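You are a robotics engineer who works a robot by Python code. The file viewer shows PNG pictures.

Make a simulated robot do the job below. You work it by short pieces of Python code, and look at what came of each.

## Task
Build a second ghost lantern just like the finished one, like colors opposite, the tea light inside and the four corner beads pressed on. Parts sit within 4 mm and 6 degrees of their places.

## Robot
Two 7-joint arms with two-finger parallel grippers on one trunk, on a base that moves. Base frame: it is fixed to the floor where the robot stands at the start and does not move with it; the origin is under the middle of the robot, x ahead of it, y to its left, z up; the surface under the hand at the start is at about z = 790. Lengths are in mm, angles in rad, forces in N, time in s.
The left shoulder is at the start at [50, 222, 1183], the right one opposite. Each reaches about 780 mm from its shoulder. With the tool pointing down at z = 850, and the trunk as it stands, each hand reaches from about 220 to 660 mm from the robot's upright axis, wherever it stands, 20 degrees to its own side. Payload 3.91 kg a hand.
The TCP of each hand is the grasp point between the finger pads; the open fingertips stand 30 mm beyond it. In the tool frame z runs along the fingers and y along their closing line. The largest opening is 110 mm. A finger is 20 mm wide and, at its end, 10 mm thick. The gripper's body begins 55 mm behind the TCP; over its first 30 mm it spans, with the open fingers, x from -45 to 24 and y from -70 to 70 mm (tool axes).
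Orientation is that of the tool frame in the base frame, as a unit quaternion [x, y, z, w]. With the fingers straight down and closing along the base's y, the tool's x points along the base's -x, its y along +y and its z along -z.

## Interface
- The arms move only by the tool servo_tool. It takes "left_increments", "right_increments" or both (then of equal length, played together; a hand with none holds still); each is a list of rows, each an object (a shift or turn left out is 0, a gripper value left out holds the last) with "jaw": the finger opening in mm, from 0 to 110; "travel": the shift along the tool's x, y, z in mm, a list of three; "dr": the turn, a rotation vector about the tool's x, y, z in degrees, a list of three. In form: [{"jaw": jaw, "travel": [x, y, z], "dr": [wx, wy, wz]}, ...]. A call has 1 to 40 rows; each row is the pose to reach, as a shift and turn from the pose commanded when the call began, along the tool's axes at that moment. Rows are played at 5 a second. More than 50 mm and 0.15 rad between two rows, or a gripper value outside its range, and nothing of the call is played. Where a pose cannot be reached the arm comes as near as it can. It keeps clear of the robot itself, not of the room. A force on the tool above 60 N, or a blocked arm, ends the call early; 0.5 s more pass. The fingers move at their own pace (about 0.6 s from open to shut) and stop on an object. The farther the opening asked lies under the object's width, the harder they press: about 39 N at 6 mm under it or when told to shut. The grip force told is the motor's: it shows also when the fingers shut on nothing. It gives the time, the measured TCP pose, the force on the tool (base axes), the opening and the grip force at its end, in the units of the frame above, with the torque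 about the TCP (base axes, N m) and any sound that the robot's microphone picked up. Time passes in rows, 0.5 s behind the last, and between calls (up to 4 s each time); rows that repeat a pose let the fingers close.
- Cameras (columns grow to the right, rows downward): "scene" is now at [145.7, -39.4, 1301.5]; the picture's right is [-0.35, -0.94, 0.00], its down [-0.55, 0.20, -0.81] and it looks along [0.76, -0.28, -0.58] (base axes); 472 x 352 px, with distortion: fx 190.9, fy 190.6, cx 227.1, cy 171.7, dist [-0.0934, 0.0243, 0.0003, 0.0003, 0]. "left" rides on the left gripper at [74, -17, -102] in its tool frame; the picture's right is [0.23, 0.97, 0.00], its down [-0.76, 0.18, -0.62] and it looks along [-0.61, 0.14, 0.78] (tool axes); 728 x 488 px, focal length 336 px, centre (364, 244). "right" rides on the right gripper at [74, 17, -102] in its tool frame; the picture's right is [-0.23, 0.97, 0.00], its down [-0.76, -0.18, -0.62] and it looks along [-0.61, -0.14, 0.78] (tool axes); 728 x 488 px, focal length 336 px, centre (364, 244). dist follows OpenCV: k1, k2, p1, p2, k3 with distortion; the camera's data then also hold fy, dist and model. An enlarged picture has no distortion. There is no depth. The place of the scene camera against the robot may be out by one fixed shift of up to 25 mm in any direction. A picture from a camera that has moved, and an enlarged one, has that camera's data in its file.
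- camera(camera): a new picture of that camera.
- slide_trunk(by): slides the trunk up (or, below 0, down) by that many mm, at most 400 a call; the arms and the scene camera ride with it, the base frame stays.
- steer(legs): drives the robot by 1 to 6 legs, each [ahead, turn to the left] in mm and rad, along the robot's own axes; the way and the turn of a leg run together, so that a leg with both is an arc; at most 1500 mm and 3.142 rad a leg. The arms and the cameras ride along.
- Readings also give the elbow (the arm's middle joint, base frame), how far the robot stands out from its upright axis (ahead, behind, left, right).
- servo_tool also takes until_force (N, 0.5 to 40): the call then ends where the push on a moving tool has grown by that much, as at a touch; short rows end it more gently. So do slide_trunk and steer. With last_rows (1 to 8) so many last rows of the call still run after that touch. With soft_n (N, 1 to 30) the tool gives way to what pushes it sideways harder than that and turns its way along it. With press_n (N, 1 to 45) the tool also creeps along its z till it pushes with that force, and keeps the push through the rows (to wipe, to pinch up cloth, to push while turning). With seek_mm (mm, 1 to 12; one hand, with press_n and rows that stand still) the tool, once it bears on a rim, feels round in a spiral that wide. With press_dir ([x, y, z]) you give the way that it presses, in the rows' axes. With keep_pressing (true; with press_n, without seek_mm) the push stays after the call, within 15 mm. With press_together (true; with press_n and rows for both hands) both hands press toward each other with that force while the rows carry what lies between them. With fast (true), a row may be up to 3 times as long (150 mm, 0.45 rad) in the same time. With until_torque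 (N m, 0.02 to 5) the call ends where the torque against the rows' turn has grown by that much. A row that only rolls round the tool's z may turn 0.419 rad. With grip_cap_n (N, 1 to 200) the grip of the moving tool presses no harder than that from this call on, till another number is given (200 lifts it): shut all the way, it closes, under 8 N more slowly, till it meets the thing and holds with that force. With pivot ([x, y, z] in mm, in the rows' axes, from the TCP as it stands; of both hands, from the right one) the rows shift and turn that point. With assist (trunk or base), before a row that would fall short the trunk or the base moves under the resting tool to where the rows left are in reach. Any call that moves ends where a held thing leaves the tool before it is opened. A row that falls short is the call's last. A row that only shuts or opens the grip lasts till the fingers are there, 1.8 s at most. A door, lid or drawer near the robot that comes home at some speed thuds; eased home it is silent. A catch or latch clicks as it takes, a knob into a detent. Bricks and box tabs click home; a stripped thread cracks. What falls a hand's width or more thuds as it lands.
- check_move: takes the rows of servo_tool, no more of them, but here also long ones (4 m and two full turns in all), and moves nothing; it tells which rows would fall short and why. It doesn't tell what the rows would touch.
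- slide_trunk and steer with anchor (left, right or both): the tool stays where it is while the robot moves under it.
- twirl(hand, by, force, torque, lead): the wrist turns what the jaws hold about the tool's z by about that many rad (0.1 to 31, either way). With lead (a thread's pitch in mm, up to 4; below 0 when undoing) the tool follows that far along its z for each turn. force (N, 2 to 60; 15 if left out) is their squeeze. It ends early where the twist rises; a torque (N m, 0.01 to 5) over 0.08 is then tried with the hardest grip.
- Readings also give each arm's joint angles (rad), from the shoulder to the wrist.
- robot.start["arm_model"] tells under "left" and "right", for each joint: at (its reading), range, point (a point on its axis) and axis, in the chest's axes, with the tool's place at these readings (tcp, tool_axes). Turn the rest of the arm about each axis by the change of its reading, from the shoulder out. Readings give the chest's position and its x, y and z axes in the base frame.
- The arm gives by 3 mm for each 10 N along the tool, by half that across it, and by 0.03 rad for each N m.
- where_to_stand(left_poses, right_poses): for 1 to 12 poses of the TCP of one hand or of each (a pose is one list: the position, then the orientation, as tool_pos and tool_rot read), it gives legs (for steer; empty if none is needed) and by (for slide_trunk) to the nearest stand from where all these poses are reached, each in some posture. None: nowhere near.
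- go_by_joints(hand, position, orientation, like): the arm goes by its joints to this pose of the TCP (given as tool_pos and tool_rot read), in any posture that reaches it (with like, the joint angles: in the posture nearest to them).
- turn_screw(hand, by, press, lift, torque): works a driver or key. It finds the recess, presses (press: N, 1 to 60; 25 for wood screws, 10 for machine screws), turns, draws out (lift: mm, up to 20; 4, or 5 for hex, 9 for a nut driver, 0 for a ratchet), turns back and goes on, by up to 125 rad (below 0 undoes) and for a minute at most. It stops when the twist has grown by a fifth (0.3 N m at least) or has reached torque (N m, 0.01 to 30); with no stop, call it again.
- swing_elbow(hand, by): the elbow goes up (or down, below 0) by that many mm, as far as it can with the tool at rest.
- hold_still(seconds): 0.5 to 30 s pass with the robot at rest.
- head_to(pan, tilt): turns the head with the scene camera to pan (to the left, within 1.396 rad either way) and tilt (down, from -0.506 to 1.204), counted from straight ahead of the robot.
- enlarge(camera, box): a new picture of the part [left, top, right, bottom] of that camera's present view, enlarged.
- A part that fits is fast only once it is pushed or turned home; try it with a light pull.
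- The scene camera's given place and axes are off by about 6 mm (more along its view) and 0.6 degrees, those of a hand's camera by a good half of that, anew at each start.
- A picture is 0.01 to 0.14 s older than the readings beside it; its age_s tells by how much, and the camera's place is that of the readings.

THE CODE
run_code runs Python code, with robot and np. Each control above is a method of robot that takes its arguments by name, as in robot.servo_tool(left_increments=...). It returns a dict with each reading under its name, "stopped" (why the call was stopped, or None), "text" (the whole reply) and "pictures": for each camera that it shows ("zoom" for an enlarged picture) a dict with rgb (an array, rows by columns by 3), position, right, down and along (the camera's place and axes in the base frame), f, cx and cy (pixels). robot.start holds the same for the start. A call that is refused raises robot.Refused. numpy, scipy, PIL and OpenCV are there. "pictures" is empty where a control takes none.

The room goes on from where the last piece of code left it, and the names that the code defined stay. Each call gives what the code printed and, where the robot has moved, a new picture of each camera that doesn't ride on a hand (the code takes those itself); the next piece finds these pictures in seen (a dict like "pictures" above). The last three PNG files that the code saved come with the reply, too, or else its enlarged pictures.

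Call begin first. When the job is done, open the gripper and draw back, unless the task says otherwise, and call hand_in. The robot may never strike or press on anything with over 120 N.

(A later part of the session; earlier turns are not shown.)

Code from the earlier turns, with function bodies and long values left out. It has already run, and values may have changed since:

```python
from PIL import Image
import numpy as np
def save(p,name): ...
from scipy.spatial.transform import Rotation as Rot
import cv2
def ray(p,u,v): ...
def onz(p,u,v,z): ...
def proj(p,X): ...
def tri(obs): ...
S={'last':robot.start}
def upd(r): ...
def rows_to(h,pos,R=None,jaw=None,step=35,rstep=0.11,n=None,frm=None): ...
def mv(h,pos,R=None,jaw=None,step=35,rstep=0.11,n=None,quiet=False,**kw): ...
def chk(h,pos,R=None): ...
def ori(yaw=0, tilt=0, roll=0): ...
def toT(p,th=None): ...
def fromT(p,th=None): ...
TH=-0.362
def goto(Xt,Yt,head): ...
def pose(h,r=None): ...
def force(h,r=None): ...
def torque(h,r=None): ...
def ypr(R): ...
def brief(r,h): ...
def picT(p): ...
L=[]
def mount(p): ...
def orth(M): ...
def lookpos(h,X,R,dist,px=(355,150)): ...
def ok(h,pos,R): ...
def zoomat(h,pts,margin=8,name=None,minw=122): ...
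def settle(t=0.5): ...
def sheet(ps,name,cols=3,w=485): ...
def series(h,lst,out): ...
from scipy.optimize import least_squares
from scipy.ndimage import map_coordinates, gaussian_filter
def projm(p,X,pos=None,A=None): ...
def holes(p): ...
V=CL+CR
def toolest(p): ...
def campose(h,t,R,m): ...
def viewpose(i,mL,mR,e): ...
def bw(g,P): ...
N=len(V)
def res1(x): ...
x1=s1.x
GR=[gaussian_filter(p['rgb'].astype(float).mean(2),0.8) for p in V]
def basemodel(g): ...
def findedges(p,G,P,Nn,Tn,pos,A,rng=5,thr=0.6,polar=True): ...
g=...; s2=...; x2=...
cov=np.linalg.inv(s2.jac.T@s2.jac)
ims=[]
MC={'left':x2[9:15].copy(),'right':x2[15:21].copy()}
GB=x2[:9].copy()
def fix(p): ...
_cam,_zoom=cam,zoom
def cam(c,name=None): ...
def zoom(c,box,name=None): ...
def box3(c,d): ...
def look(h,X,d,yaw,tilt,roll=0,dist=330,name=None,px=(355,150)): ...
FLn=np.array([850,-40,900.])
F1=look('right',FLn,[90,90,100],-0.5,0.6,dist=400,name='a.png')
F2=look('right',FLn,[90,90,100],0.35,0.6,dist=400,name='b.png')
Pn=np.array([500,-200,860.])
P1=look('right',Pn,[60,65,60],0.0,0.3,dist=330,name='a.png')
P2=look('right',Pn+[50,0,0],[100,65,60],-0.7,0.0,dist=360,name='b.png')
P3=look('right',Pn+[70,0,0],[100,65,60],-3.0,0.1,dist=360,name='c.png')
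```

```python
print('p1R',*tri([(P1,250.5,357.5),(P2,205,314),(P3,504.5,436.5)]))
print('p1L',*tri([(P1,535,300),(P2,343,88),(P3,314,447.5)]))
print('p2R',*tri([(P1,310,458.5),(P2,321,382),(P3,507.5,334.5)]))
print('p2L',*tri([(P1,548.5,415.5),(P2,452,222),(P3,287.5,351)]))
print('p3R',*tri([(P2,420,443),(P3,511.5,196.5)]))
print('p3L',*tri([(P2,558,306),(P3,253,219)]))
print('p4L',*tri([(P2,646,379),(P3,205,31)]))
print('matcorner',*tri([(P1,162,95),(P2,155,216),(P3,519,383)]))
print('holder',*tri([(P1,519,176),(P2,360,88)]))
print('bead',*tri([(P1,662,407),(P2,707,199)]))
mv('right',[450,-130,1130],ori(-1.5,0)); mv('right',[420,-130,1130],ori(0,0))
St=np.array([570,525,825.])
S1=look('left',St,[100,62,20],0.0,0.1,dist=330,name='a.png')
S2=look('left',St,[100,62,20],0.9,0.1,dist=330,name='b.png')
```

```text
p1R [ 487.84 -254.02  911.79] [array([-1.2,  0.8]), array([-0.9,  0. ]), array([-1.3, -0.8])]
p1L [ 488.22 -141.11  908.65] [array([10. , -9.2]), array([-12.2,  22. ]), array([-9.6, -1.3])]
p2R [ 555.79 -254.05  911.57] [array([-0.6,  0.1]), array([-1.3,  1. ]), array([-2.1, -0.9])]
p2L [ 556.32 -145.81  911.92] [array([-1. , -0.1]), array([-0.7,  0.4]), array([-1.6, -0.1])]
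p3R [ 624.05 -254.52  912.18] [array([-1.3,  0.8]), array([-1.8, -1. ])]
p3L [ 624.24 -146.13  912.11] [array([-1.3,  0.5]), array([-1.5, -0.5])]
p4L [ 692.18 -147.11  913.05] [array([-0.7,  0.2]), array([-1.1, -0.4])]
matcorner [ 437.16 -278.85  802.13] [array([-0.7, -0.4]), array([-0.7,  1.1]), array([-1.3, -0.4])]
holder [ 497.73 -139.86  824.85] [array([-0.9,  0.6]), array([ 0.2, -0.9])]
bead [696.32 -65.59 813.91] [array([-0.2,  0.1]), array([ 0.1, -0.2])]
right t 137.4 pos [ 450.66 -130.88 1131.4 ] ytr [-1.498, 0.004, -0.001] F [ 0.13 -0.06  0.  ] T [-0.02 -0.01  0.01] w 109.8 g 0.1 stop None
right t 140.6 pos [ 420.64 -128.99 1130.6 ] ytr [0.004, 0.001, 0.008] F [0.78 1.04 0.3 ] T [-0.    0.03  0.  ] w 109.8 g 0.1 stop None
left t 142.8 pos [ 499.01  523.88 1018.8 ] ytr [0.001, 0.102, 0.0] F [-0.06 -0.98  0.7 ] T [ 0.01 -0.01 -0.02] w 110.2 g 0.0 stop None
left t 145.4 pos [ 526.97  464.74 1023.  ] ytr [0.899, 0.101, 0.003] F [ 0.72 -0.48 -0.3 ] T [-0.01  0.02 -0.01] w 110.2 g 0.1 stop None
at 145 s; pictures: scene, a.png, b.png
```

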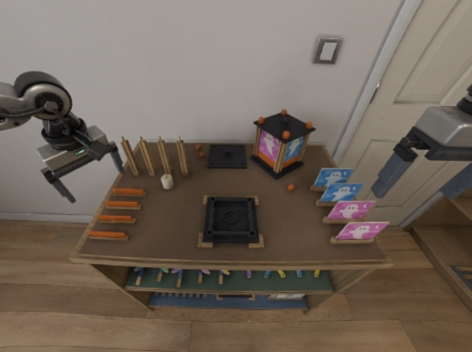

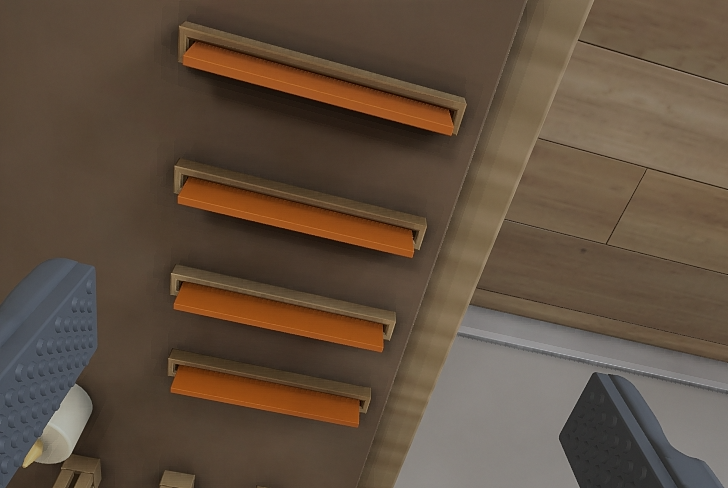

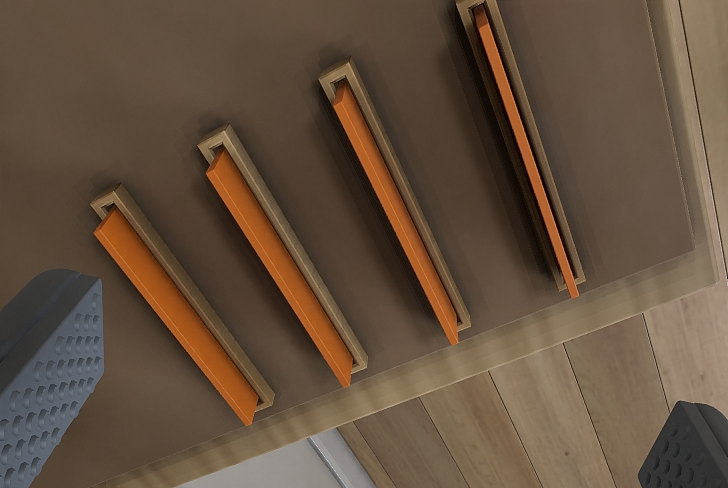

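```python
for n,a,b in [('1R',(183,64),(481,14)),('1L',(452,132),(574,297)),('2R',(178,202),(336,103)),('2L',(413,254),(455,344)),('3R',(174,307),(209,173)),('3L',(383,349),(346,387)),('4R',(171,390),(96,232)),('4L',(359,425),(248,425)),('hold',(178,62),(457,3)),('hold2',(174,192),(319,76))]:
    print(n,*tri([(S1,*a),(S2,*b)]))
Pp=np.array([765,430,900.])
Q1=look('left',Pp,[20,115,95],0.0,0.5,dist=360,name='a.png')
Q2=look('left',Pp,[20,115,95],0.7,0.35,dist=360,name='b.png')
Q3=look('left',Pp+[0,0,60],[20,115,40],0.0,0.05,dist=260,name='c.png')
```

```text
1R [493.3  450.24 830.93] [array([-2.4, -5.4]), array([-3.3,  5.8])]
1L [493.03 559.88 834.8 ] [array([-0. , -0.2]), array([-0.1,  0.2])]
2R [547.84 451.62 834.82] [array([-0.5, -1.3]), array([-0.8,  1.6])]
2L [547.28 559.73 835.07] [array([-0. , -0.1]), array([-0. ,  0.1])]
3R [602.19 451.76 835.48] [array([-0.1, -0.2]), array([-0.1,  0.2])]
3L [602.74 560.09 834.19] [array([0.1, 0.4]), array([ 0.2, -0.4])]
4R [657.43 451.45 834.5 ] [array([-0. , -0.1]), array([-0. ,  0.1])]
4L [658.2  560.19 833.63] [array([0. , 0.1]), array([ 0.1, -0.2])]
hold [498.5  445.87 815.63] [array([-0.4, -1. ]), array([-0.6,  1.1])]
hold2 [553.46 445.33 813.68] [array([-0.4, -1.1]), array([-0.6,  1.3])]
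left t 148.2 pos [ 598.72  425.19 1070.  ] ytr [0.001, 0.503, 0.001] F [-0.53 -0.31  0.2 ] T [-0.01 -0.01 -0.04] w 110.2 g 0.0 stop None
left t 150.5 pos [ 661.2   334.76 1093.4 ] ytr [0.698, 0.35, -0.002] F [-0.49 -0.4  -0.3 ] T [ 0.01 -0.02  0.02] w 110.2 g 0.0 stop None
not in reach [ 732.27  431.04 1095.94]
left hand would fall short: row 7 (row 7: joint 7 at its end (1 is at the shoulder); short by 12.0 mm and 0.07 rad; no clear posture reaches the last pose from here; it does with the base 100.0 mm ahead and 0.0 to the left; it does with the tool turned by [0.209, -0.471, 0.017] rad about the base axes; with assist the robot looks for a place from which the rows are in reach)
at 150 s; pictures: scene, a.png, b.png
```

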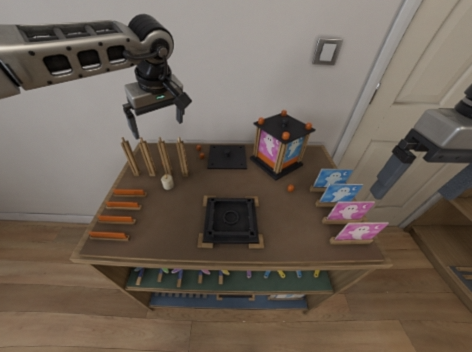

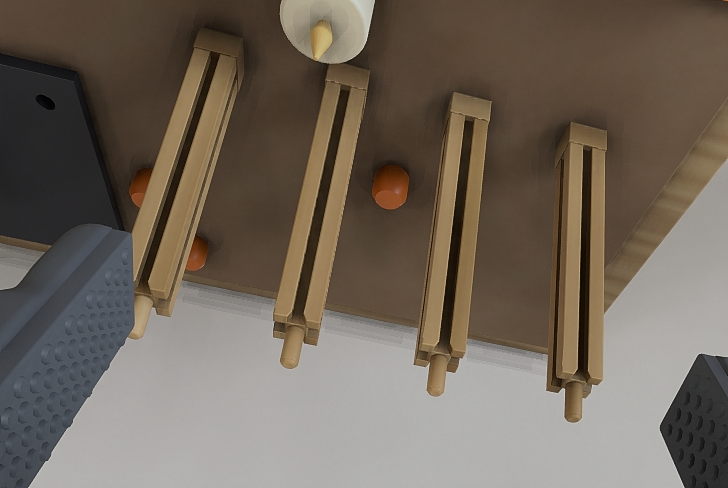

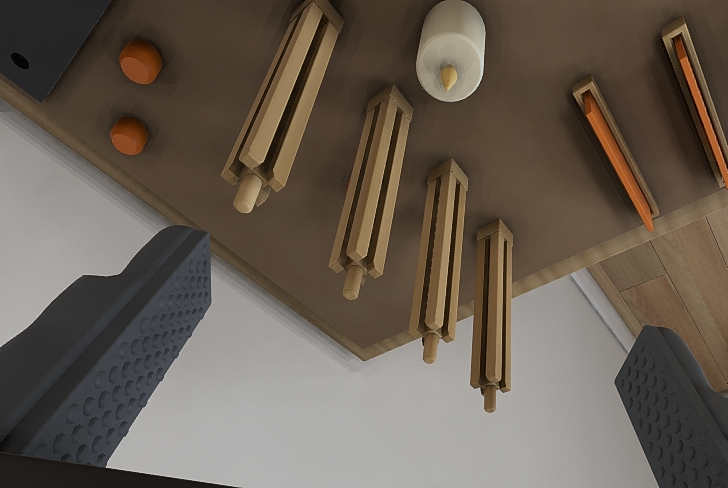

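```python
for n,a,b in [('pin1',(135,333),(243,207)),('pin2',(289,363),(350.5,294)),('pin3',(435.5,391),(429.5,358)),('pin4',(573.5,417),(490,408)),
  ('flame',(316,61),(448,91)),('teatop',(322,30),(450,68)),
  ('p2 topNR',(273,321),(353,263)),('p2 topNL',(320,330),(382,274)),('p2 botNR',(325,80),(389,96)),('p2 botNL',(367,88),(411,113)),('p2 holdbotNL',(370,70),(414,107)),('p3 holdbotNR',(452,92),(451,157)),('bead',(195,253),(129,136))]:
    print(n,*tri([(Q1,*a),(Q2,*b)]))
z=zoomat('left',box3([765,395,965],np.array([14,14,25])),margin=2,name='a.png',minw=60)
z=zoomat('left',box3([765,395,815],np.array([14,14,15])),margin=2,name='b.png',minw=60)
```

```text
pin1 [769.83 323.84 971.76] [array([-0.2, -0.3]), array([-0. ,  0.4])]
pin2 [769.09 389.02 972.34] [array([-0.2, -0.5]), array([-0. ,  0.4])]
pin3 [769.22 454.58 972.1 ] [array([-0.2, -0.8]), array([-0. ,  0.6])]
pin4 [769.45 520.31 972.04] [array([-0.1, -0.2]), array([-0. ,  0.2])]
flame [708.2  378.87 862.98] [array([-0.2, -0.5]), array([-0.1,  0.4])]
teatop [707.73 377.71 843.69] [array([-1.3, -2.8]), array([-0.4,  2.3])]
p2 topNR [761.11 380.32 959.73] [array([1.3, 3.4]), array([ 0.3, -3.1])]
p2 topNL [758.97 398.93 957.62] [array([-1.5, -3.7]), array([-0.2,  3.3])]
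p2 botNR [758.89 378.45 815.1 ] [array([0.2, 0.3]), array([ 0. , -0.3])]
p2 botNL [758.04 398.45 811.6 ] [array([-1.8, -4.2]), array([-0.4,  3.5])]
p2 holdbotNL [757.03 399.15 801.63] [array([-0.5, -1.2]), array([-0.1,  1. ])]
p3 holdbotNR [758.35 443.37 801.41] [array([-0.1, -0.4]), array([-0. ,  0.3])]
bead [941.8  293.46 805.52] [array([-0.8, -1.5]), array([0.1, 1.7])]
at 150 s; pictures: a.png, b.png
```

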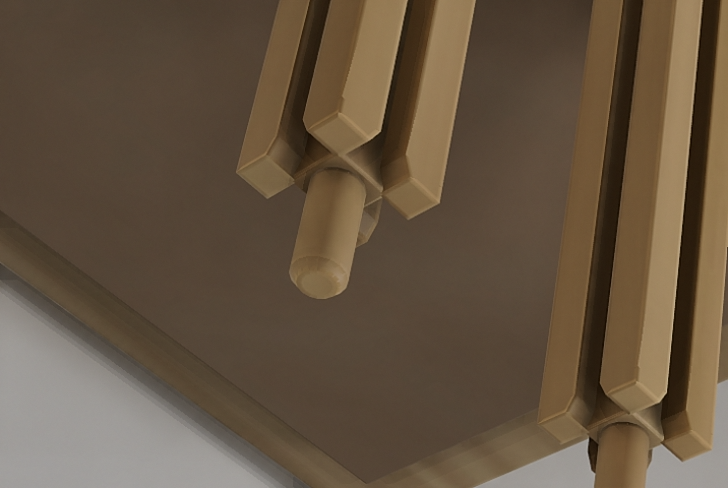

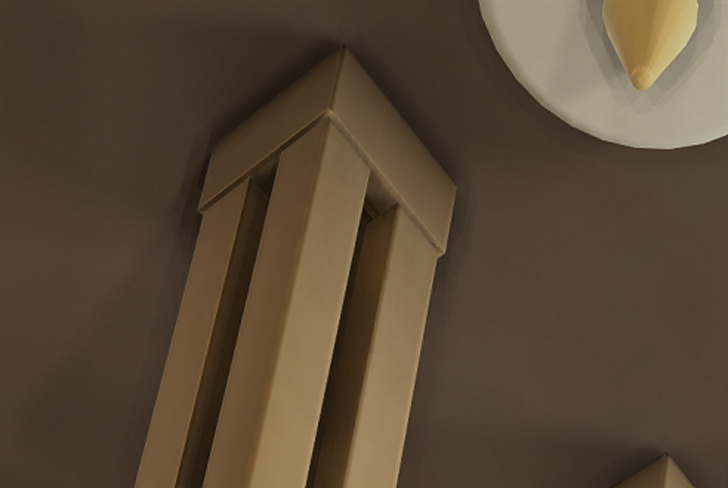

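```python
print('table corner',*tri([(P1,89,73),(P2,129,240),(P3,557,379)]))
mv('left',[560,330,1130],ori(0.8,0))
R=ori(np.pi/2,0); pos=[600,190,1215]
chk('left',pos,R)
if ok('left',pos,R):
    mv('left',pos,R,jaw=3); r=upd(robot.head_to(pan=0,tilt=0.1)); settle()
    t,Rt=pose('left'); sc=cam('scene'); 
    pts=[t+Rt.apply(q) for q in ([-70,0,40],[120,0,40],[-70,0,-170],[120,0,-170])]
    uv=projm(sc,np.array(pts)); print(uv, sc['position'])
    G1=zoom('scene',[uv[:,0].min(),uv[:,1].min(),uv[:,0].max(),uv[:,1].max()])
    im=cv2.resize(G1['rgb'],None,fx=2.5,fy=2.5,interpolation=cv2.INTER_CUBIC)
    for x in range(-60,121,20):
        for zz in range(-160,41,20):
            u,v=projm(G1,t+Rt.apply([x,0,zz]))[0]*2.5; cv2.circle(im,(int(u),int(v)),3 if (x or zz) else 6,(255,0,0),-1)
    Image.fromarray(im).save('a.png')
```

```text
table corner [ 427.86 -309.69  788.77] [array([-2.4,  1.8]), array([-0.9, -0.7]), array([-1.4, -0.8])]
left t 151.7 pos [ 559.53  331.86 1132.9 ] ytr [0.803, 0.004, -0.001] F [0.74 0.6  1.  ] T [0.01 0.05 0.02] w 110.2 g 0.0 stop None
every row is in reach
left t 153.5 pos [ 600.15  191.02 1214.3 ] ytr [1.575, -0.004, 0.005] F [-0.2  -0.61 -0.1 ] T [-0.01 -0.   -0.03] w 3.3 g 0.1 stop None
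[[183.12 272.33]
 [279.69 273.18]
 [179.97 166.47]
 [282.01 166.02]] [ 245.6   166.36 1409.  ]
at 155 s; pictures: scene, a.png
```

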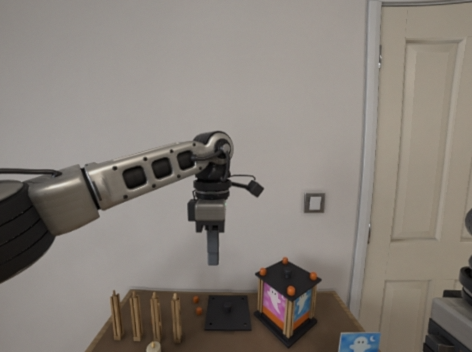

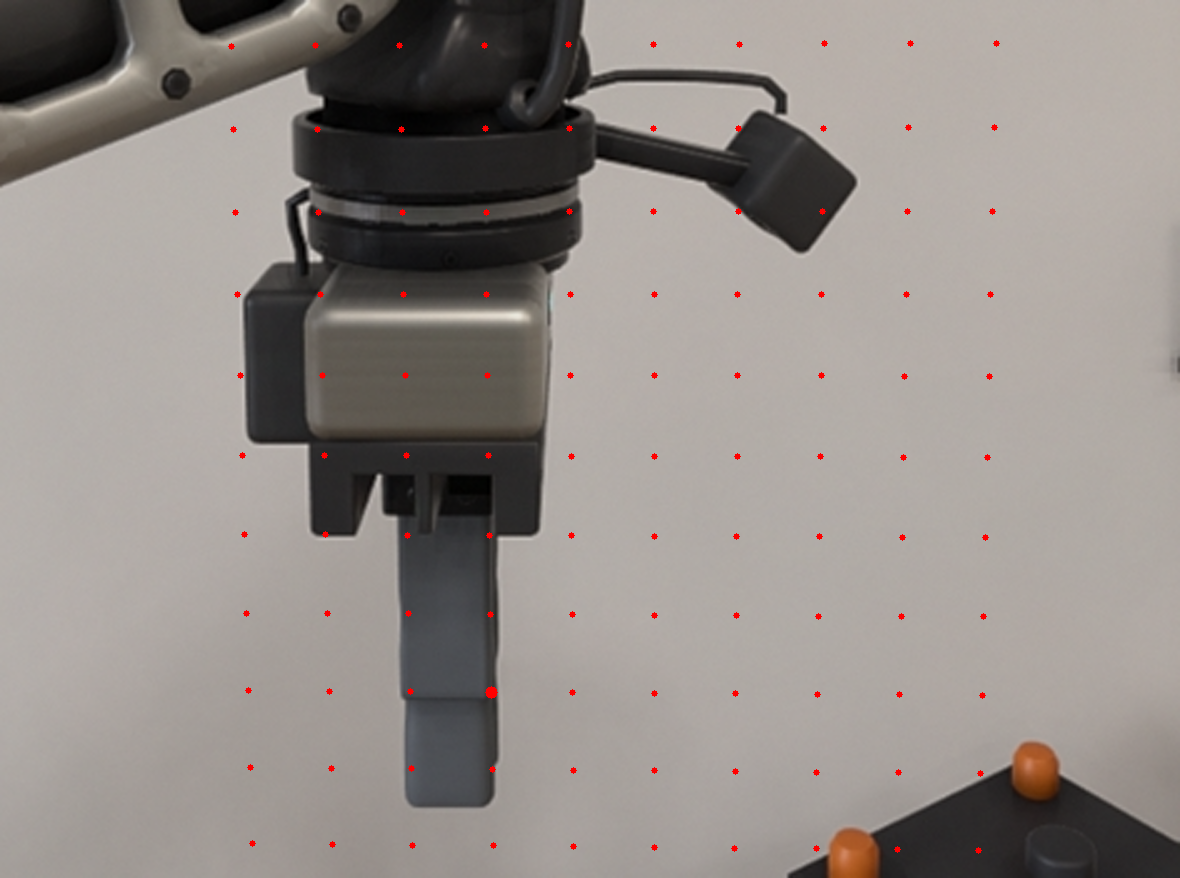

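```python
upd(robot.head_to(pan=0,tilt=0.8))
mv('left',[500,400,1130],ori(0,0),jaw=110)
r=upd(robot.steer(legs=[[26,-0.02]])); x,y,h=r['robot x, y, heading']; print(r['stopped'],toT([x,y,0]),h-TH)
Te=np.array([708,378,835.])
T1=look('left',Te,[22,22,32],0.0,0.3,dist=280,name='a.png')
T2=look('left',Te,[22,22,32],-0.7,0.2,dist=300,name='b.png')
T3=look('left',Te,[22,22,32],0.7,0.2,dist=300,name='c.png')
```

```text
left t 160.4 pos [ 500.76  399.54 1130.2 ] ytr [0.004, 0.0, -0.002] F [0.66 0.79 0.3 ] T [-0.02 -0.04  0.02] w 110.1 g 0.0 stop None
None [107.12 164.39   0.  ] -0.0010000000000000009
left t 163.7 pos [631.04 378.83 974.7 ] ytr [0.0, 0.298, -0.001] F [ 1.02 -1.    0.5 ] T [-0.01  0.04 -0.03] w 110.1 g 0.0 stop None
not in reach [649.63 425.21 997.58]
left hand would fall short: row 6, 7 (row 6: joint 7 at its end (1 is at the shoulder); short by 3.0 mm and 0.052 rad; another posture of the arm reaches the last pose; with assist the robot looks for a place from which the rows are in reach)
left t 165.9 pos [649.89 327.91 996.3 ] ytr [0.699, 0.196, -0.005] F [ 0.43  0.27 -0.3 ] T [-0.01 -0.01  0.  ] w 110.1 g 0.0 stop None
at 166 s; pictures: scene, a.png, c.png
```

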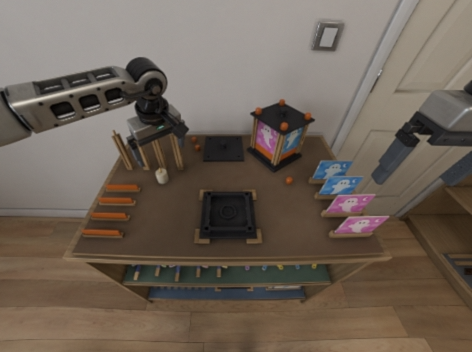

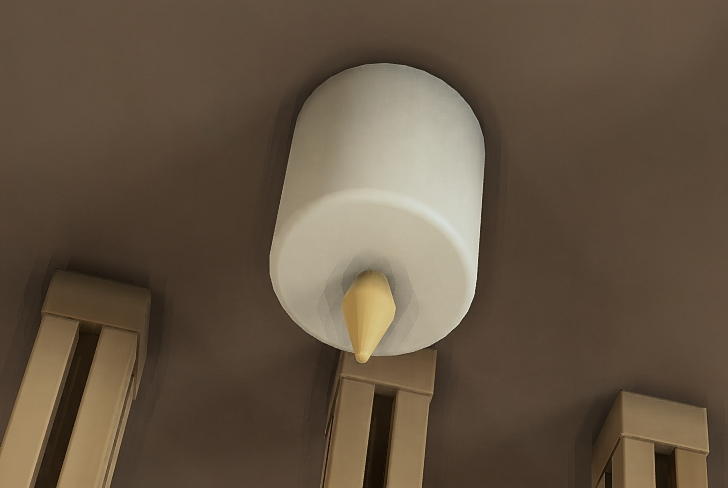

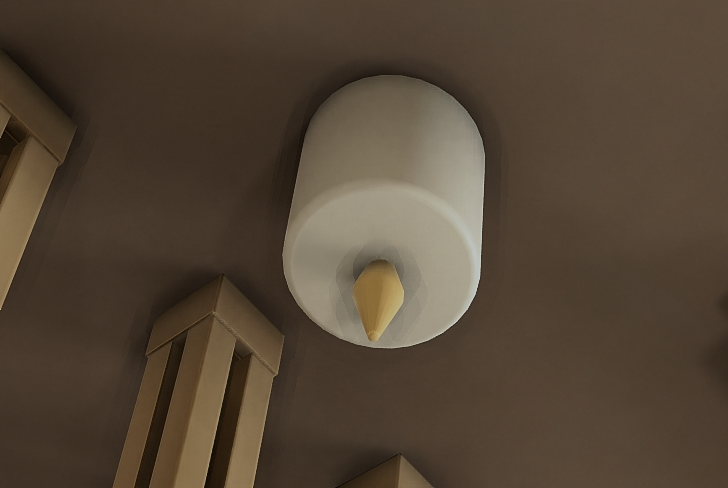

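```python
print(*tri([(T1,362,357),(T3,373,335)]))
X,e=tri([(T1,373,271),(T3,382,263)]); print(X,e)
def circ(c,r,n=40): a=np.linspace(0,2*np.pi,n,endpoint=False); return np.array(c)+np.c_[r*np.cos(a),r*np.sin(a),0*a]
def overlay(p,sets,name=None,gain=1.0,scale=1):
    im=np.clip(p['rgb']*gain,0,255).astype(np.uint8)
    if scale!=1: im=cv2.resize(im,None,fx=scale,fy=scale,interpolation=cv2.INTER_CUBIC)
    cols=[(255,0,0),(0,255,0),(0,160,255),(255,255,0),(255,0,255)]
    for k,P in enumerate(sets):
        for u,v in (projm(p,np.array(P))+0.5)*scale-0.5: 
            if abs(u)<1e4 and abs(v)<1e4: cv2.circle(im,(int(round(u*8)),int(round(v*8))),8,cols[k%5],-1,cv2.LINE_AA,3)
    if name: Image.fromarray(im).save(name)
    return im
# silhouette fit of a cylinder
def cyl_fit(views,x0,masks):
    cs=[]
    for m in masks:
        c=max(cv2.findContours(m.astype(np.uint8),cv2.RETR_EXTERNAL,cv2.CHAIN_APPROX_NONE)[0],key=len)[:,0].astype(float); cs.append(c)
    an=np.linspace(0,2*np.pi,36,endpoint=False); D=np.c_[np.cos(an),np.sin(an)]
    def f(x):
        P=np.r_[circ([x[0],x[1],x[2]],x[4],90),circ([x[0],x[1],x[3]],x[4],90)]
        return np.concatenate([(projm(p,P)@D.T).max(0)-(c@D.T).max(0)-0.5 for p,c in zip(views,cs)])
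    s=least_squares(f,x0,loss='soft_l1'); return s.x,np.abs(s.fun).mean()
ms=[]
for p in (T1,T3):
    a=p['rgb'].astype(float); ms.append(cv2.morphologyEx(((a[...,2]/(a[...,0]+1)>0.76)&(a.mean(2)>75)).astype(np.uint8),cv2.MORPH_OPEN,np.ones((3,3))))
x,e=cyl_fit([T1,T3],[708,378,803,842,18],ms); print(x,e)
sheet([overlay(p,[circ([x[0],x[1],x[2]],x[4]),circ([x[0],x[1],x[3]],x[4])]) for p in (T1,T3)],'a.png',cols=2,w=600)
def seg(a,b,n=12): return np.linspace(np.array(a,float),np.array(b,float),n)
def fingers(p,w):
    t,R=p['est']; out=[]
    for s in (-1,1):
        y=s*w/2; out.append(t+R.apply(np.r_[seg([-10,y,30],[10,y,30]),seg([10,y,30],[10,y,-20],20),seg([-10,y,30],[-10,y,-20],20)]))
    return out
z=zoom('left',[150,100,300,250]); z2=zoom('left',[440,180,590,330])
sheet([overlay(q,fingers(q,110),gain=1.6) for q in (z,z2)],'b.png',cols=2,w=728)
```

```text
[707.98 378.69 862.17] [array([-1.2, -3.5]), array([-0.6,  3.5])]
[707.82 378.69 839.74] [array([-1. , -2.9]), array([-0.6,  2.9])]
[706.6  379.11 805.23 843.97  18.29] 5.651208127650599
at 166 s; pictures: a.png, b.png
```

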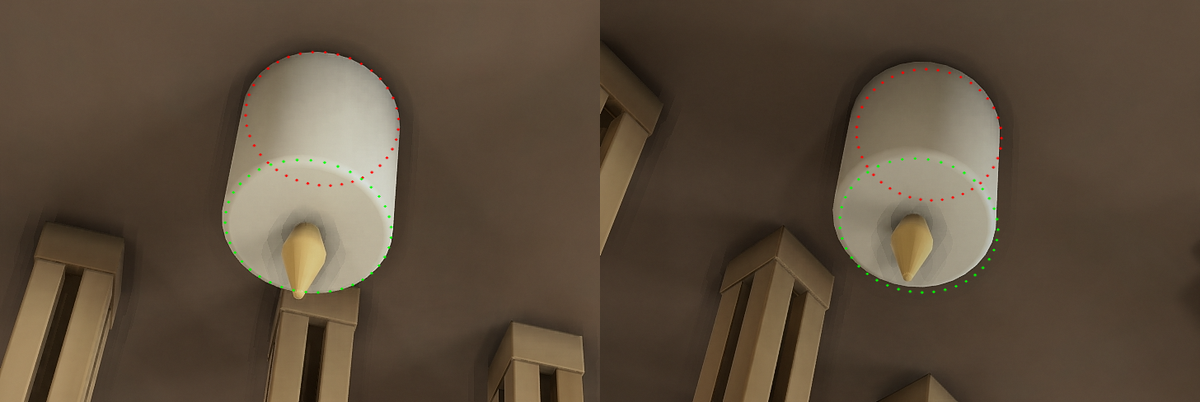

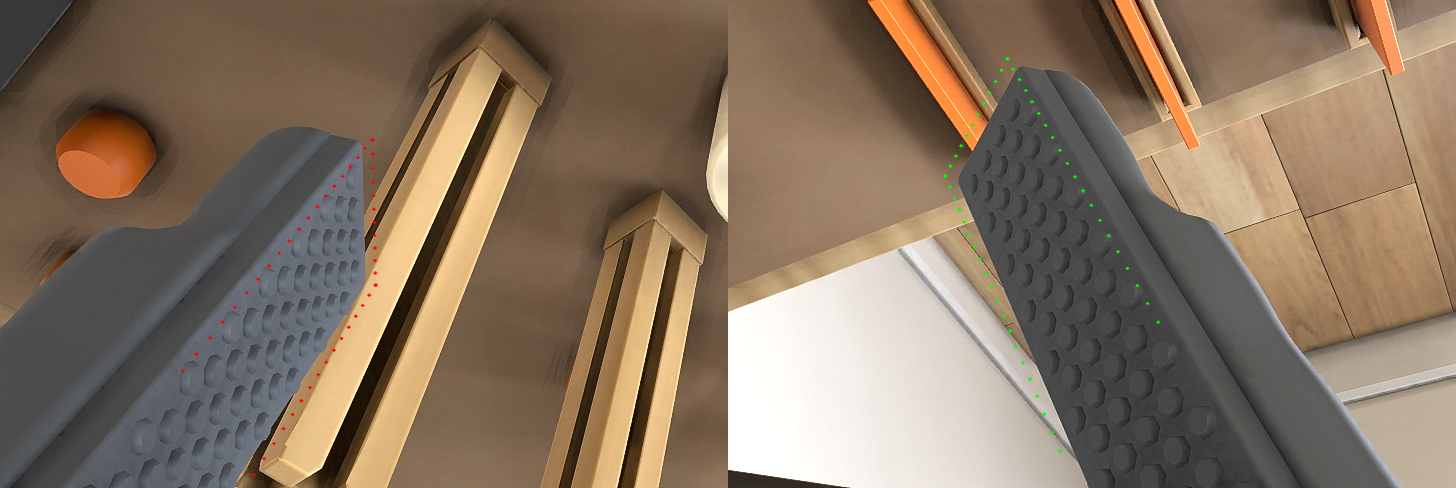

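```python
K={}
def meas(h):
    p=_cam(h); return toolest(p)
def kreset(h):
    t,R=meas(h); K[h]=dict(t=t,R=R,P=0.3,Q=1e-6)
def kupd(h):
    t,R=meas(h); k=K[h]; a=k['P']/(k['P']+0.3); b=k['Q']/(k['Q']+1e-6)
    k['inn']=t-k['t']; k['t']=k['t']+a*(t-k['t']); k['P']*=1-a
    k['R']=Rot.from_rotvec(b*(R*k['R'].inv()).as_rotvec())*k['R']; k['Q']*=1-b
def go(h,pos=None,R=None,d=None,jaw=None,step=35,rstep=0.11,n=None,hold=1,quiet=False,contact=False,**kw):
    if h not in K: kreset(h)
    k=K[h]; R=k['R'] if R is None else R
    pos=k['t'].copy() if pos is None else np.array(pos,float)
    if d is not None: pos=pos+np.array(d,float)
    rows=rows_to(h,pos,R,jaw,step,rstep,n,frm=(k['t'],k['R'])); rows+= [rows[-1]]*hold
    if np.linalg.norm(pos-k['t'])>25 or (R*k['R'].inv()).magnitude()>0.1:
        c=robot.check_move(**{h+'_increments':rows})
        if 'every row' not in c['text']: raise RuntimeError(c['text'])
    r=upd(robot.servo_tool(**{h+'_increments':rows},**kw))
    dist=np.linalg.norm(pos-k['t']); ang=(R*k['R'].inv()).magnitude()
    if r['stopped']: kreset(h)
    else:
        k['t']=pos;k['R']=R;k['P']+=0.02+(0.008*dist)**2+(2*ang)**2;k['Q']+=1e-7+(2e-5*dist)**2+(0.006*ang)**2
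        if not contact and np.linalg.norm(force(h))<2.5: kupd(h)
    if not quiet: st(h)
    if r['stopped'] and not any(x in kw for x in ('until_force','press_n')): raise RuntimeError(r['stopped'])
    return r
def st(h):
    r=S['last'];k=K[h]
    snd=[l for l in r['text'].split('\n') if any(w in l.lower() for w in ('sound','click','thud','heard','felt','sank'))]
    print(h,'t',r['time'],'K',k['t'],np.round(ypr(k['R']),3).tolist(),'raw',pose(h)[0],'F',force(h).round(1),'T',torque(h),'w',r[h+'_width'],'g',r[h+'_grip_force'],r['stopped'] or '',*snd)
def gop(h,pos,R=None,tol=0.4,rtol=0.002,**kw):
    R=K[h]['R'] if R is None else R
    go(h,pos,R,quiet=True,**kw)
    for i in range(3):
        if np.linalg.norm(K[h]['t']-pos)<tol and (R*K[h]['R'].inv()).magnitude()<rtol: break
        go(h,pos,R,quiet=True)
    st(h)
def grip(h,w,cap=None,n=3):
    kw={} if cap is None else {'grip_cap_n':cap}
    r=upd(robot.servo_tool(**{h+'_increments':[{'jaw':float(w)}]*n},**kw)); st(h); return r
settle(); kreset('left'); kreset('right')
Rt=ori(0,0.25); Pg=np.array([707.7,378.7,831]); tg=Pg-Rt.apply([0,0,20])
go('left',[660,378,1000],Rt,jaw=66)
gop('left',tg-Rt.apply([0,0,60]),Rt)
gop('left',tg,Rt,step=12)
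z=zoom('left',[200,100,500,300]); overlay(z,[circ([707.7,378.7,841],18.4)],'a.png')
```

```text
left t 168.2 K [ 659.79  377.58 1000.13] [0.002, 0.255, 0.003] raw [659.1  376.73 999.8 ] F [1.5 0.3 1. ] T [ 0.   -0.01  0.  ] w 66.2 g 0.1 
left t 171.4 K [688.29 378.75 908.63] [-0.0, 0.249, -0.001] raw [689.04 378.13 908.2 ] F [ 0.5  0.1 -0.8] T [-0.   -0.02 -0.02] w 66.2 g 0.0 
left t 174.0 K [702.95 378.86 850.51] [-0.0, 0.249, -0.001] raw [702.82 379.6  850.7 ] F [-0.3  0.4  0.5] T [-0.01  0.01 -0.01] w 66.2 g 0.0
at 174 s; pictures: scene, a.png
```

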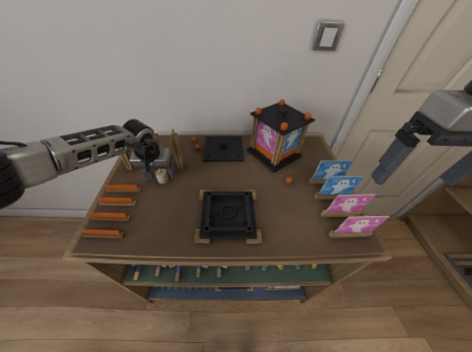

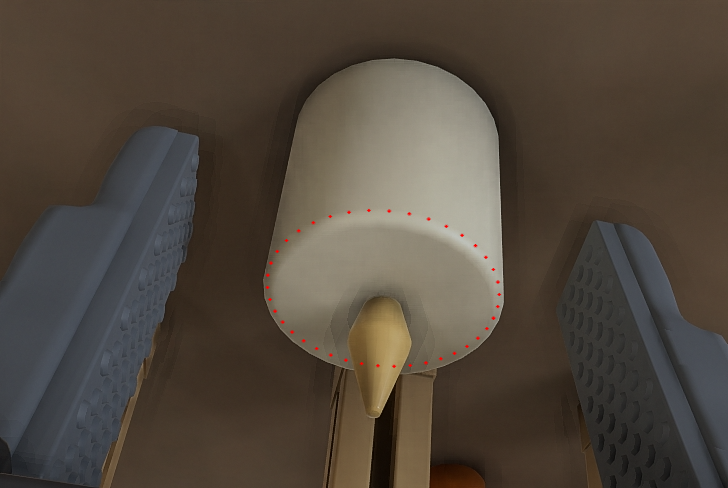

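```python
grip('left',0,cap=18)
z=zoom('left',[200,100,500,300]); im1=overlay(z,[circ([707.7,378.7,841],18.4)])
G_tea=(K['left']['t'].copy(),K['left']['R'])
go('left',d=[-10,0,70],step=20)
z=zoom('left',[200,100,500,300])
sheet([im1,z],'a.png',cols=2,w=600)
print(S['last']['chest position'],S['last']['left_elbow'])
```

```text
left t 176.4 K [702.95 378.86 850.51] [-0.0, 0.249, -0.001] raw [703.11 379.39 850.7 ] F [ 1.   0.6 -0.4] T [-0.   -0.04  0.01] w 36.8 g 15.2 
left t 177.9 K [693.4  378.34 920.97] [0.0, 0.247, -0.002] raw [693.31 376.75 921.1 ] F [-0.8 -0.3 -0.2] T [ 0.02 -0.    0.02] w 36.8 g 15.7 
[159.9, 115.0, 1224.1] [571.0, 352.7, 1162.2]
at 178 s; pictures: scene, a.png
```

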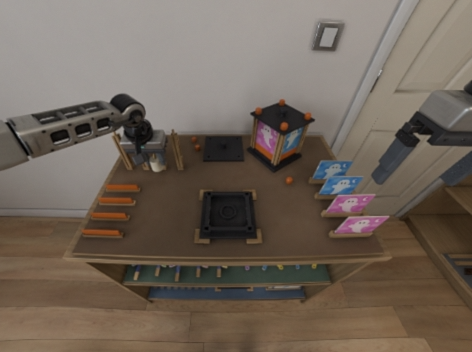

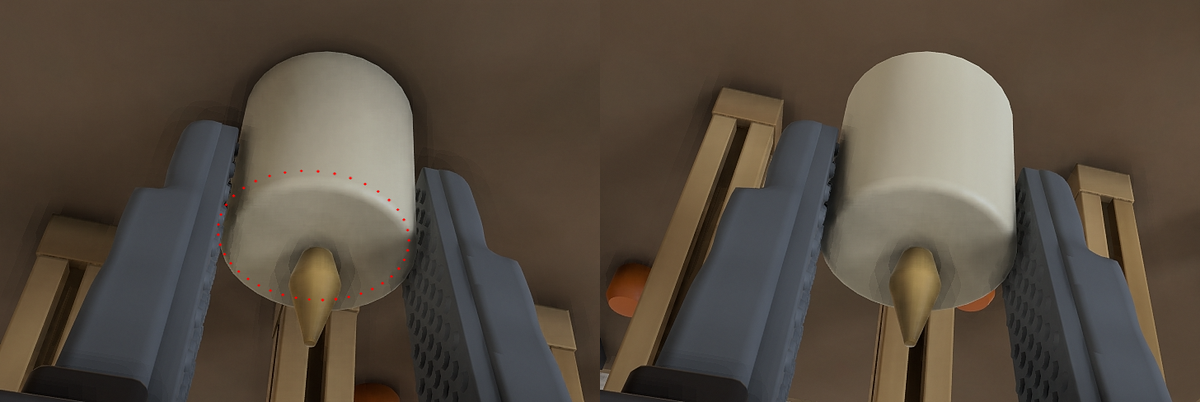

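```python
BC=np.array([GB[0],GB[1],0])
go('left',[640,300,930]); 
gop('left',[562.3,149.2,905]); gop('left',[562.3,149.2,876],step=15)
for yaw in (1.57,1.4,1.2,1.0):
    R=ori(yaw,0.6); pos=lookpos('right',[567,149,840],R,330,px=(364,110)); print(yaw,pos,ok('right',pos,R))
z=zoomat('left',box3([567,149,830],np.array([28,28,30])),margin=3); overlay(z,[circ([GB[0],GB[1],GB[8]],GB[7])],'a.png',gain=1.5)
```

```text
left t 178.8 K [639.02 299.62 929.72] [-0.0, 0.247, 0.0] raw [638.74 299.2  929.8 ] F [ 0.3 -0.4 -0.5] T [ 0.01  0.01 -0.01] w 36.8 g 15.2 
left t 182.0 K [562.29 149.09 905.14] [-0.0, 0.247, -0.0] raw [561.62 148.74 905.1 ] F [-0.   0.9  0.1] T [-0.04  0.01  0.04] w 36.8 g 15.2 
left t 183.8 K [562.45 149.14 876.11] [-0.001, 0.246, -0.0] raw [562.37 149.02 876.3 ] F [ 0.2 -0.3 -0.7] T [ 0.01 -0.01  0.01] w 36.8 g 15.6 
1.57 [ 562.72   12.83 1006.03] False
1.4 [ 539.74   15.52 1006.03] False
1.2 [ 513.76   23.59 1006.03] False
1.0 [ 489.91   36.67 1006.03] True
at 184 s; pictures: scene, a.png
```

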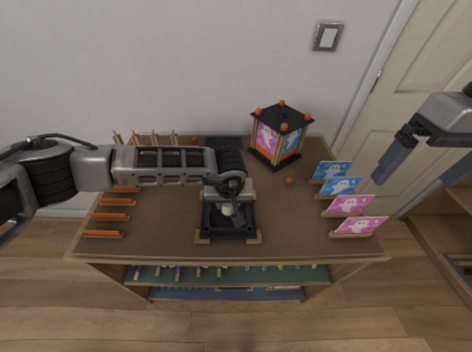

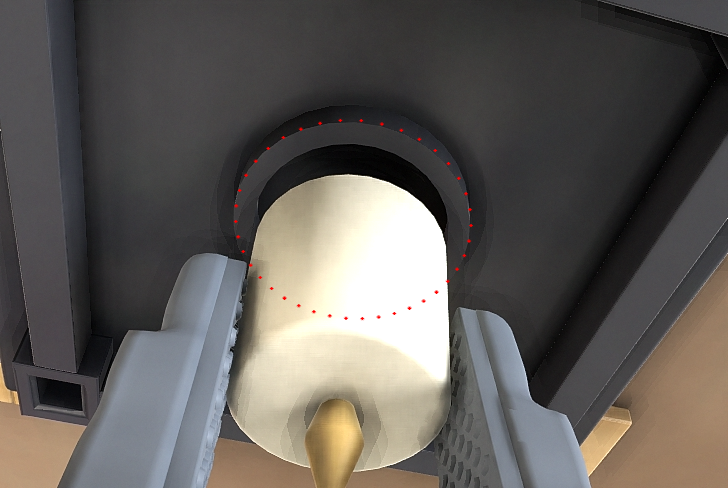

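```python
go('left',d=[0,0,-8],step=4)
z1=zoomat('left',box3([567,149,830],np.array([28,28,30])),margin=3)
go('left',d=[0,0,-12],step=1.5,until_force=4)
z2=zoomat('left',box3([567,149,830],np.array([28,28,30])),margin=3)
sheet([overlay(z,[circ([GB[0],GB[1],GB[8]],GB[7])],gain=1.3) for z in (z1,z2)],'a.png',cols=2,w=600)
```

```text
left t 184.9 K [562.24 149.24 867.9 ] [-0.001, 0.245, -0.001] raw [560.83 149.72 867.4 ] F [-0.2 -0.8 -0.5] T [ 0.    0.   -0.01] w 36.8 g 15.4 
left t 186.8 K [562.09 149.17 863.12] [-0.002, 0.245, 0.0] raw [561.4  149.61 862.1 ] F [-0.5  0.9  1.2] T [0.   0.   0.01] w 36.8 g 15.7 stopped in row 7 (left hand): the force on the tool changed by as much as was asked; the commanded pose now lies on the row's line, as far along as the tool got
at 187 s; pictures: scene, a.png
```

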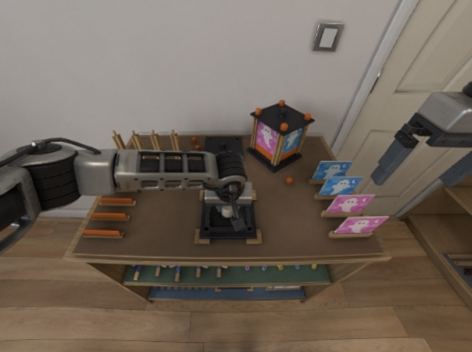

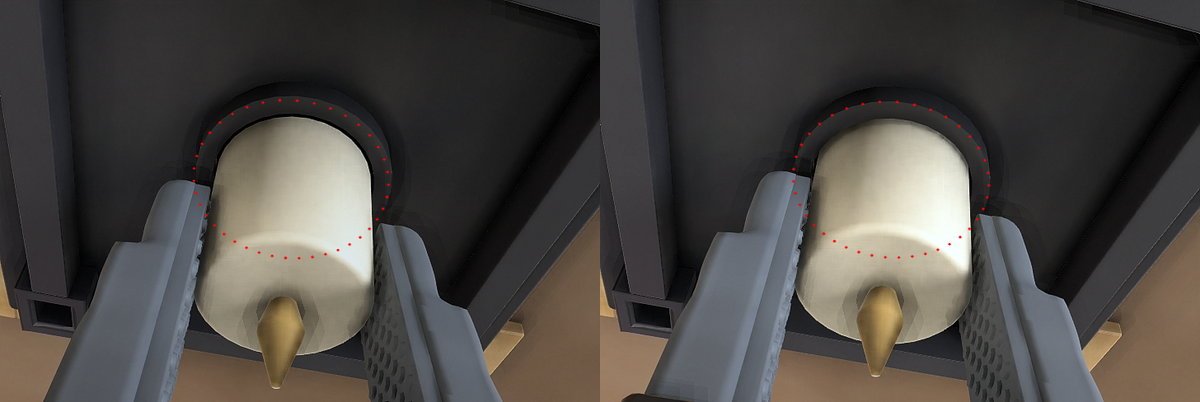

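```python
grip('left',60)
go('left',d=[-10,0,90],step=20)
z=zoomat('left',box3([567,149,830],np.array([28,28,30])),margin=3,name='a.png')
go('left',[580,330,1060],ori(0,0.3),jaw=110)
def look(h,X,d,yaw,tilt,roll=0,dist=330,name=None,px=(355,150),**kw):
    R=ori(yaw,tilt,roll); pos=lookpos(h,X,R,dist,px)
    go(h,pos,R,hold=2,**kw)
    return zoomat(h,box3(X,np.array(d)),margin=3,name=name)
PV=[]
for Y,yaw,tilt in [(356,0,0.45),(356,0.6,0.45),(487,0.6,0.45),(487,0,0.45),(487,-0.4,0.55)]:
    try: PV.append(look('left',[769,Y,895],[12,45,82],yaw,tilt,dist=330,px=(355,140)))
    except RuntimeError as e: print(e)
sheet(PV,'b.png',cols=3)
```

```text
left t 187.7 K [562.09 149.17 863.12] [-0.002, 0.245, 0.0] raw [561.4  149.61 862.1 ] F [-1.1 -0.1  0. ] T [-0.04  0.04 -0.01] w 59.5 g 0.1 
left t 189.1 K [551.15 150.21 952.83] [-0.001, 0.245, -0.0] raw [550.67 151.11 952.3 ] F [-0.3 -0.7 -0.3] T [-0.04 -0.01 -0.02] w 59.5 g 0.1 
left t 191.1 K [ 578.55  329.61 1058.53] [-0.001, 0.301, 0.007] raw [ 578.46  329.62 1057.8 ] F [-0.5 -0.2 -0.5] T [-0.02 -0.02  0.01] w 109.7 g 0.1 
left t 191.9 K [ 640.55  354.04 1060.49] [0.003, 0.452, -0.001] raw [ 639.27  354.25 1060.1 ] F [ 0.3 -0.4 -0.2] T [0.02 0.04 0.01] w 109.7 g 0.1 
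left t 193.8 K [ 664.21  281.98 1063.88] [0.606, 0.447, -0.002] raw [ 663.08  282.64 1064.7 ] F [ 0.1 -0.2 -0.1] T [-0.    0.01 -0.01] w 109.7 g 0.0 
left t 195.2 K [ 662.64  412.63 1058.68] [0.595, 0.448, -0.001] raw [ 662.13  412.21 1057.7 ] F [ 1.1  0.4 -0.7] T [ 0.01  0.03 -0.01] w 109.7 g 0.1 
left t 196.8 K [ 639.77  484.84 1061.23] [-0.003, 0.451, -0.0] raw [ 639.55  485.67 1061.1 ] F [-0.9  0.1  0.5] T [-0.04 -0.    0.01] w 109.7 g 0.0 
left hand would fall short: row 4, 5, 6 (row 4: joint 7 at its end (1 is at the shoulder); short by 11.0 mm and 0.087 rad; another posture of the arm reaches the last pose; with assist the robot looks for a place from which the rows are in reach)
at 197 s; pictures: scene, a.png, b.png
```

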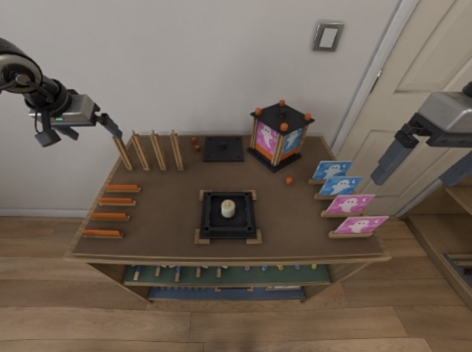

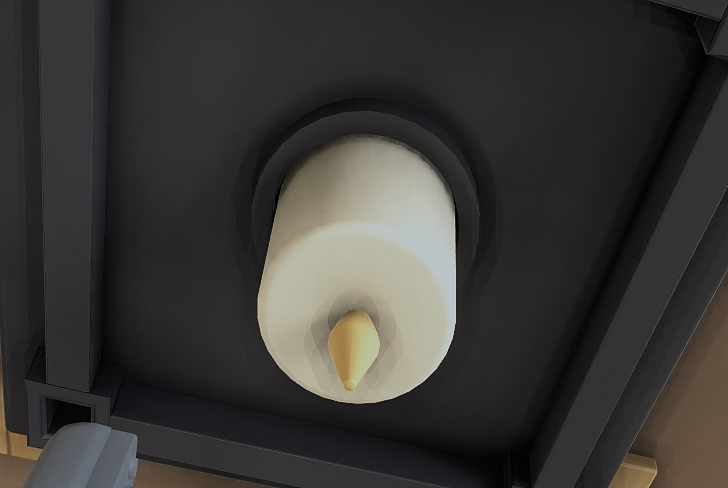

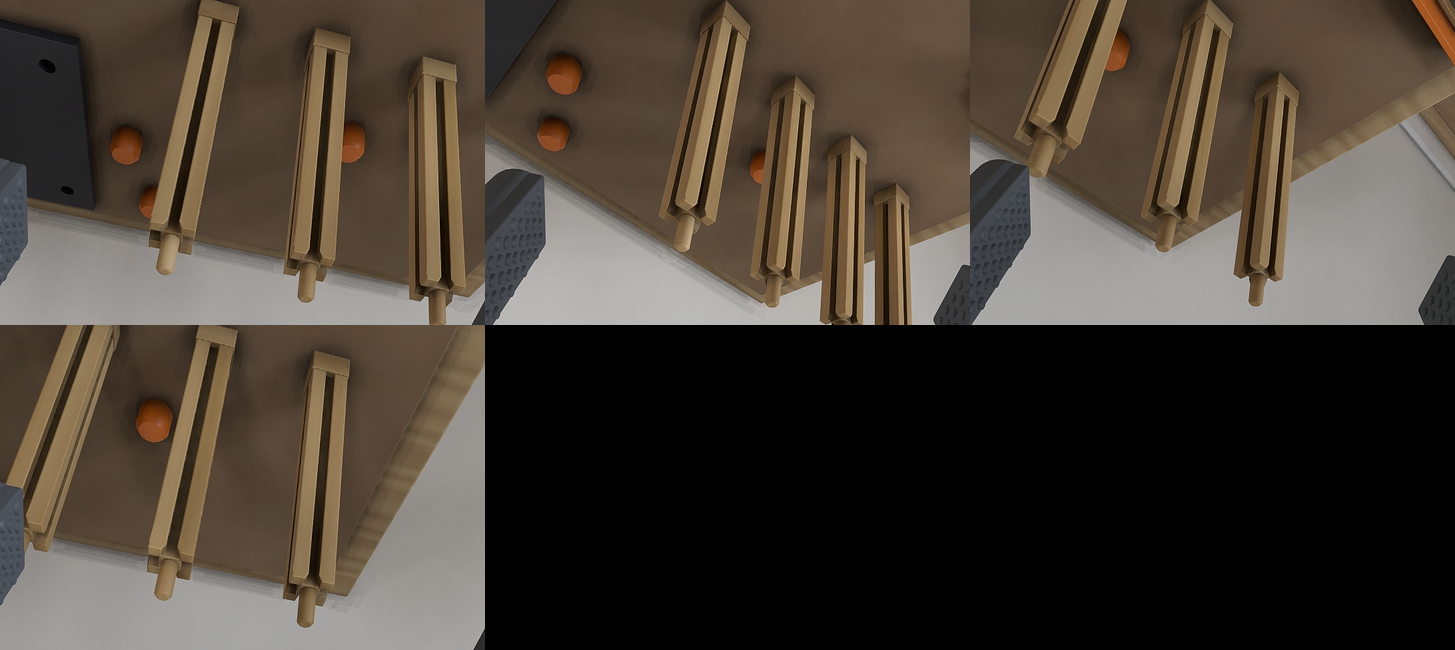

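```python
def gray(p):
    if 'G' not in p: p['G']=gaussian_filter(p['rgb'].astype(float).mean(2),0.8)
    return p['G']
def edgefit(views,model,x0,sig,rngs=(8,5,3),thr=1.0,posesig=None,verbose=True):
    # model(x,view)-> P,N,T (fixed count for a view); sig: prior sigmas
    x=np.array(x0,float); nx=len(x); sig=np.array(sig,float); nv=len(views)
    y=np.r_[x,np.zeros(3*nv if posesig else 0)]
    def vp(i,y):
        p=views[i]; return (p['position']+(y[nx+3*i:nx+3*i+3] if posesig else 0)),np.array([p['right'],p['down'],p['along']])
    for rng in rngs:
        ED=[findedges(p,gray(p),*model(y[:nx],p),*vp(i,y),rng=rng,thr=thr) for i,p in enumerate(views)]
        def f(y):
            out=[]
            for i,p in enumerate(views):
                uv,n,good=ED[i]; r=((projm(p,model(y[:nx],p)[0],*vp(i,y))-uv+0.5)*n).sum(1)*good
                out.append(np.sign(r)*np.sqrt(np.log1p((r/0.8)**2)))
            out.append((y[:nx]-x0)/sig)
            if posesig: out.append(y[nx:]/posesig)
            return np.concatenate(out)
        s=least_squares(f,y,x_scale=np.r_[sig,np.ones(len(y)-nx)],max_nfev=30); y=s.x
    if verbose: print('fit',np.round(y[:nx],3).tolist(),'res',np.median(np.abs(s.fun)).round(2),'good',np.mean(np.concatenate([e[2] for e in ED])).round(2), y[nx:].reshape(-1,3).round(1).tolist() if posesig else '')
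    return y[:nx]
def postpts(c,Rp,faces,hw,gw,zs):
    P=[];Nn=[];Tn=[]
    for k in faces:
        n=np.array([np.cos(k*np.pi/2),np.sin(k*np.pi/2),0]); t=np.array([-n[1],n[0],0])
        for sg in (-1,1):
            for zz in zs: P.append(n*hw+t*sg*gw+[0,0,zz]); Nn.append(t*sg); Tn.append([0,0,1])
    return c+Rp.apply(P),Rp.apply(Nn),Rp.apply(Tn)
def visfaces(p,c,Rp=Rot.identity(),lim=0.25):
    d=Rp.inv().apply(p['position']-c)[:2]; d/=np.linalg.norm(d)
    return [k for k in range(4) if d@[np.cos(k*np.pi/2),np.sin(k*np.pi/2)]>lim]
PY=[324,389,454.5,520]
PF=[]
for j,vs in enumerate([[PV[0],PV[1],Q1,Q2],[PV[0],PV[1],Q1,Q2],[PV[0],PV[2],PV[3],Q1,Q2],[PV[2],PV[3],Q1,Q2]]):
    c0=np.array([769,PY[j],890.])
    def model(x,p): return postpts(np.array([x[0],x[1],890]),Rot.from_rotvec(x[2:5]),visfaces(p,c0),x[5],x[6],np.linspace(-65,55,16))
    x=edgefit(vs,model,[769,PY[j],0,0,0,10,2.5],[2,2,.01,.01,.02,.3,.5],rngs=(6,4,3),posesig=0.5); PF.append(x)
p=PV[3]; sets=[]
for j in (2,3):
    x=PF[j]; sets.append(postpts(np.array([x[0],x[1],890]),Rot.from_rotvec(x[2:5]),[2],x[5],x[6],np.linspace(-65,55,16))[0])
    sets.append(np.concatenate([seg([x[0]-10,x[1]-10,zz],[x[0]-10,x[1]+10,zz]) for zz in (817,957)]))
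overlay(p,sets,'a.png',scale=2)
```

```text
fit [767.92, 323.389, 0.0, 0.002, -0.011, 10.059, 2.457] res 0.15 good 1.0 [[-0.1, -0.1, 0.0], [0.4, -0.4, -0.0], [-0.1, -0.1, 0.0], [-0.1, 0.7, 0.0]]
fit [768.264, 388.874, -0.0, 0.001, 0.004, 10.116, 2.472] res 0.12 good 1.0 [[-0.0, 0.2, -0.0], [0.4, -0.4, -0.0], [-0.0, -0.2, 0.0], [-0.3, 0.5, 0.0]]
fit [768.592, 453.947, 0.001, 0.001, 0.004, 10.117, 2.501] res 0.11 good 1.0 [[-0.0, 0.0, 0.0], [0.1, -0.2, -0.0], [0.0, 0.4, 0.0], [0.1, -0.4, -0.0], [-0.2, 0.1, 0.0]]
fit [768.783, 519.252, -0.001, 0.002, -0.0, 10.112, 2.485] res 0.24 good 1.0 [[0.1, -0.2, -0.0], [-0.0, 0.4, -0.0], [0.1, -0.3, 0.0], [-0.2, 0.1, 0.0]]
at 197 s; pictures: a.png
```

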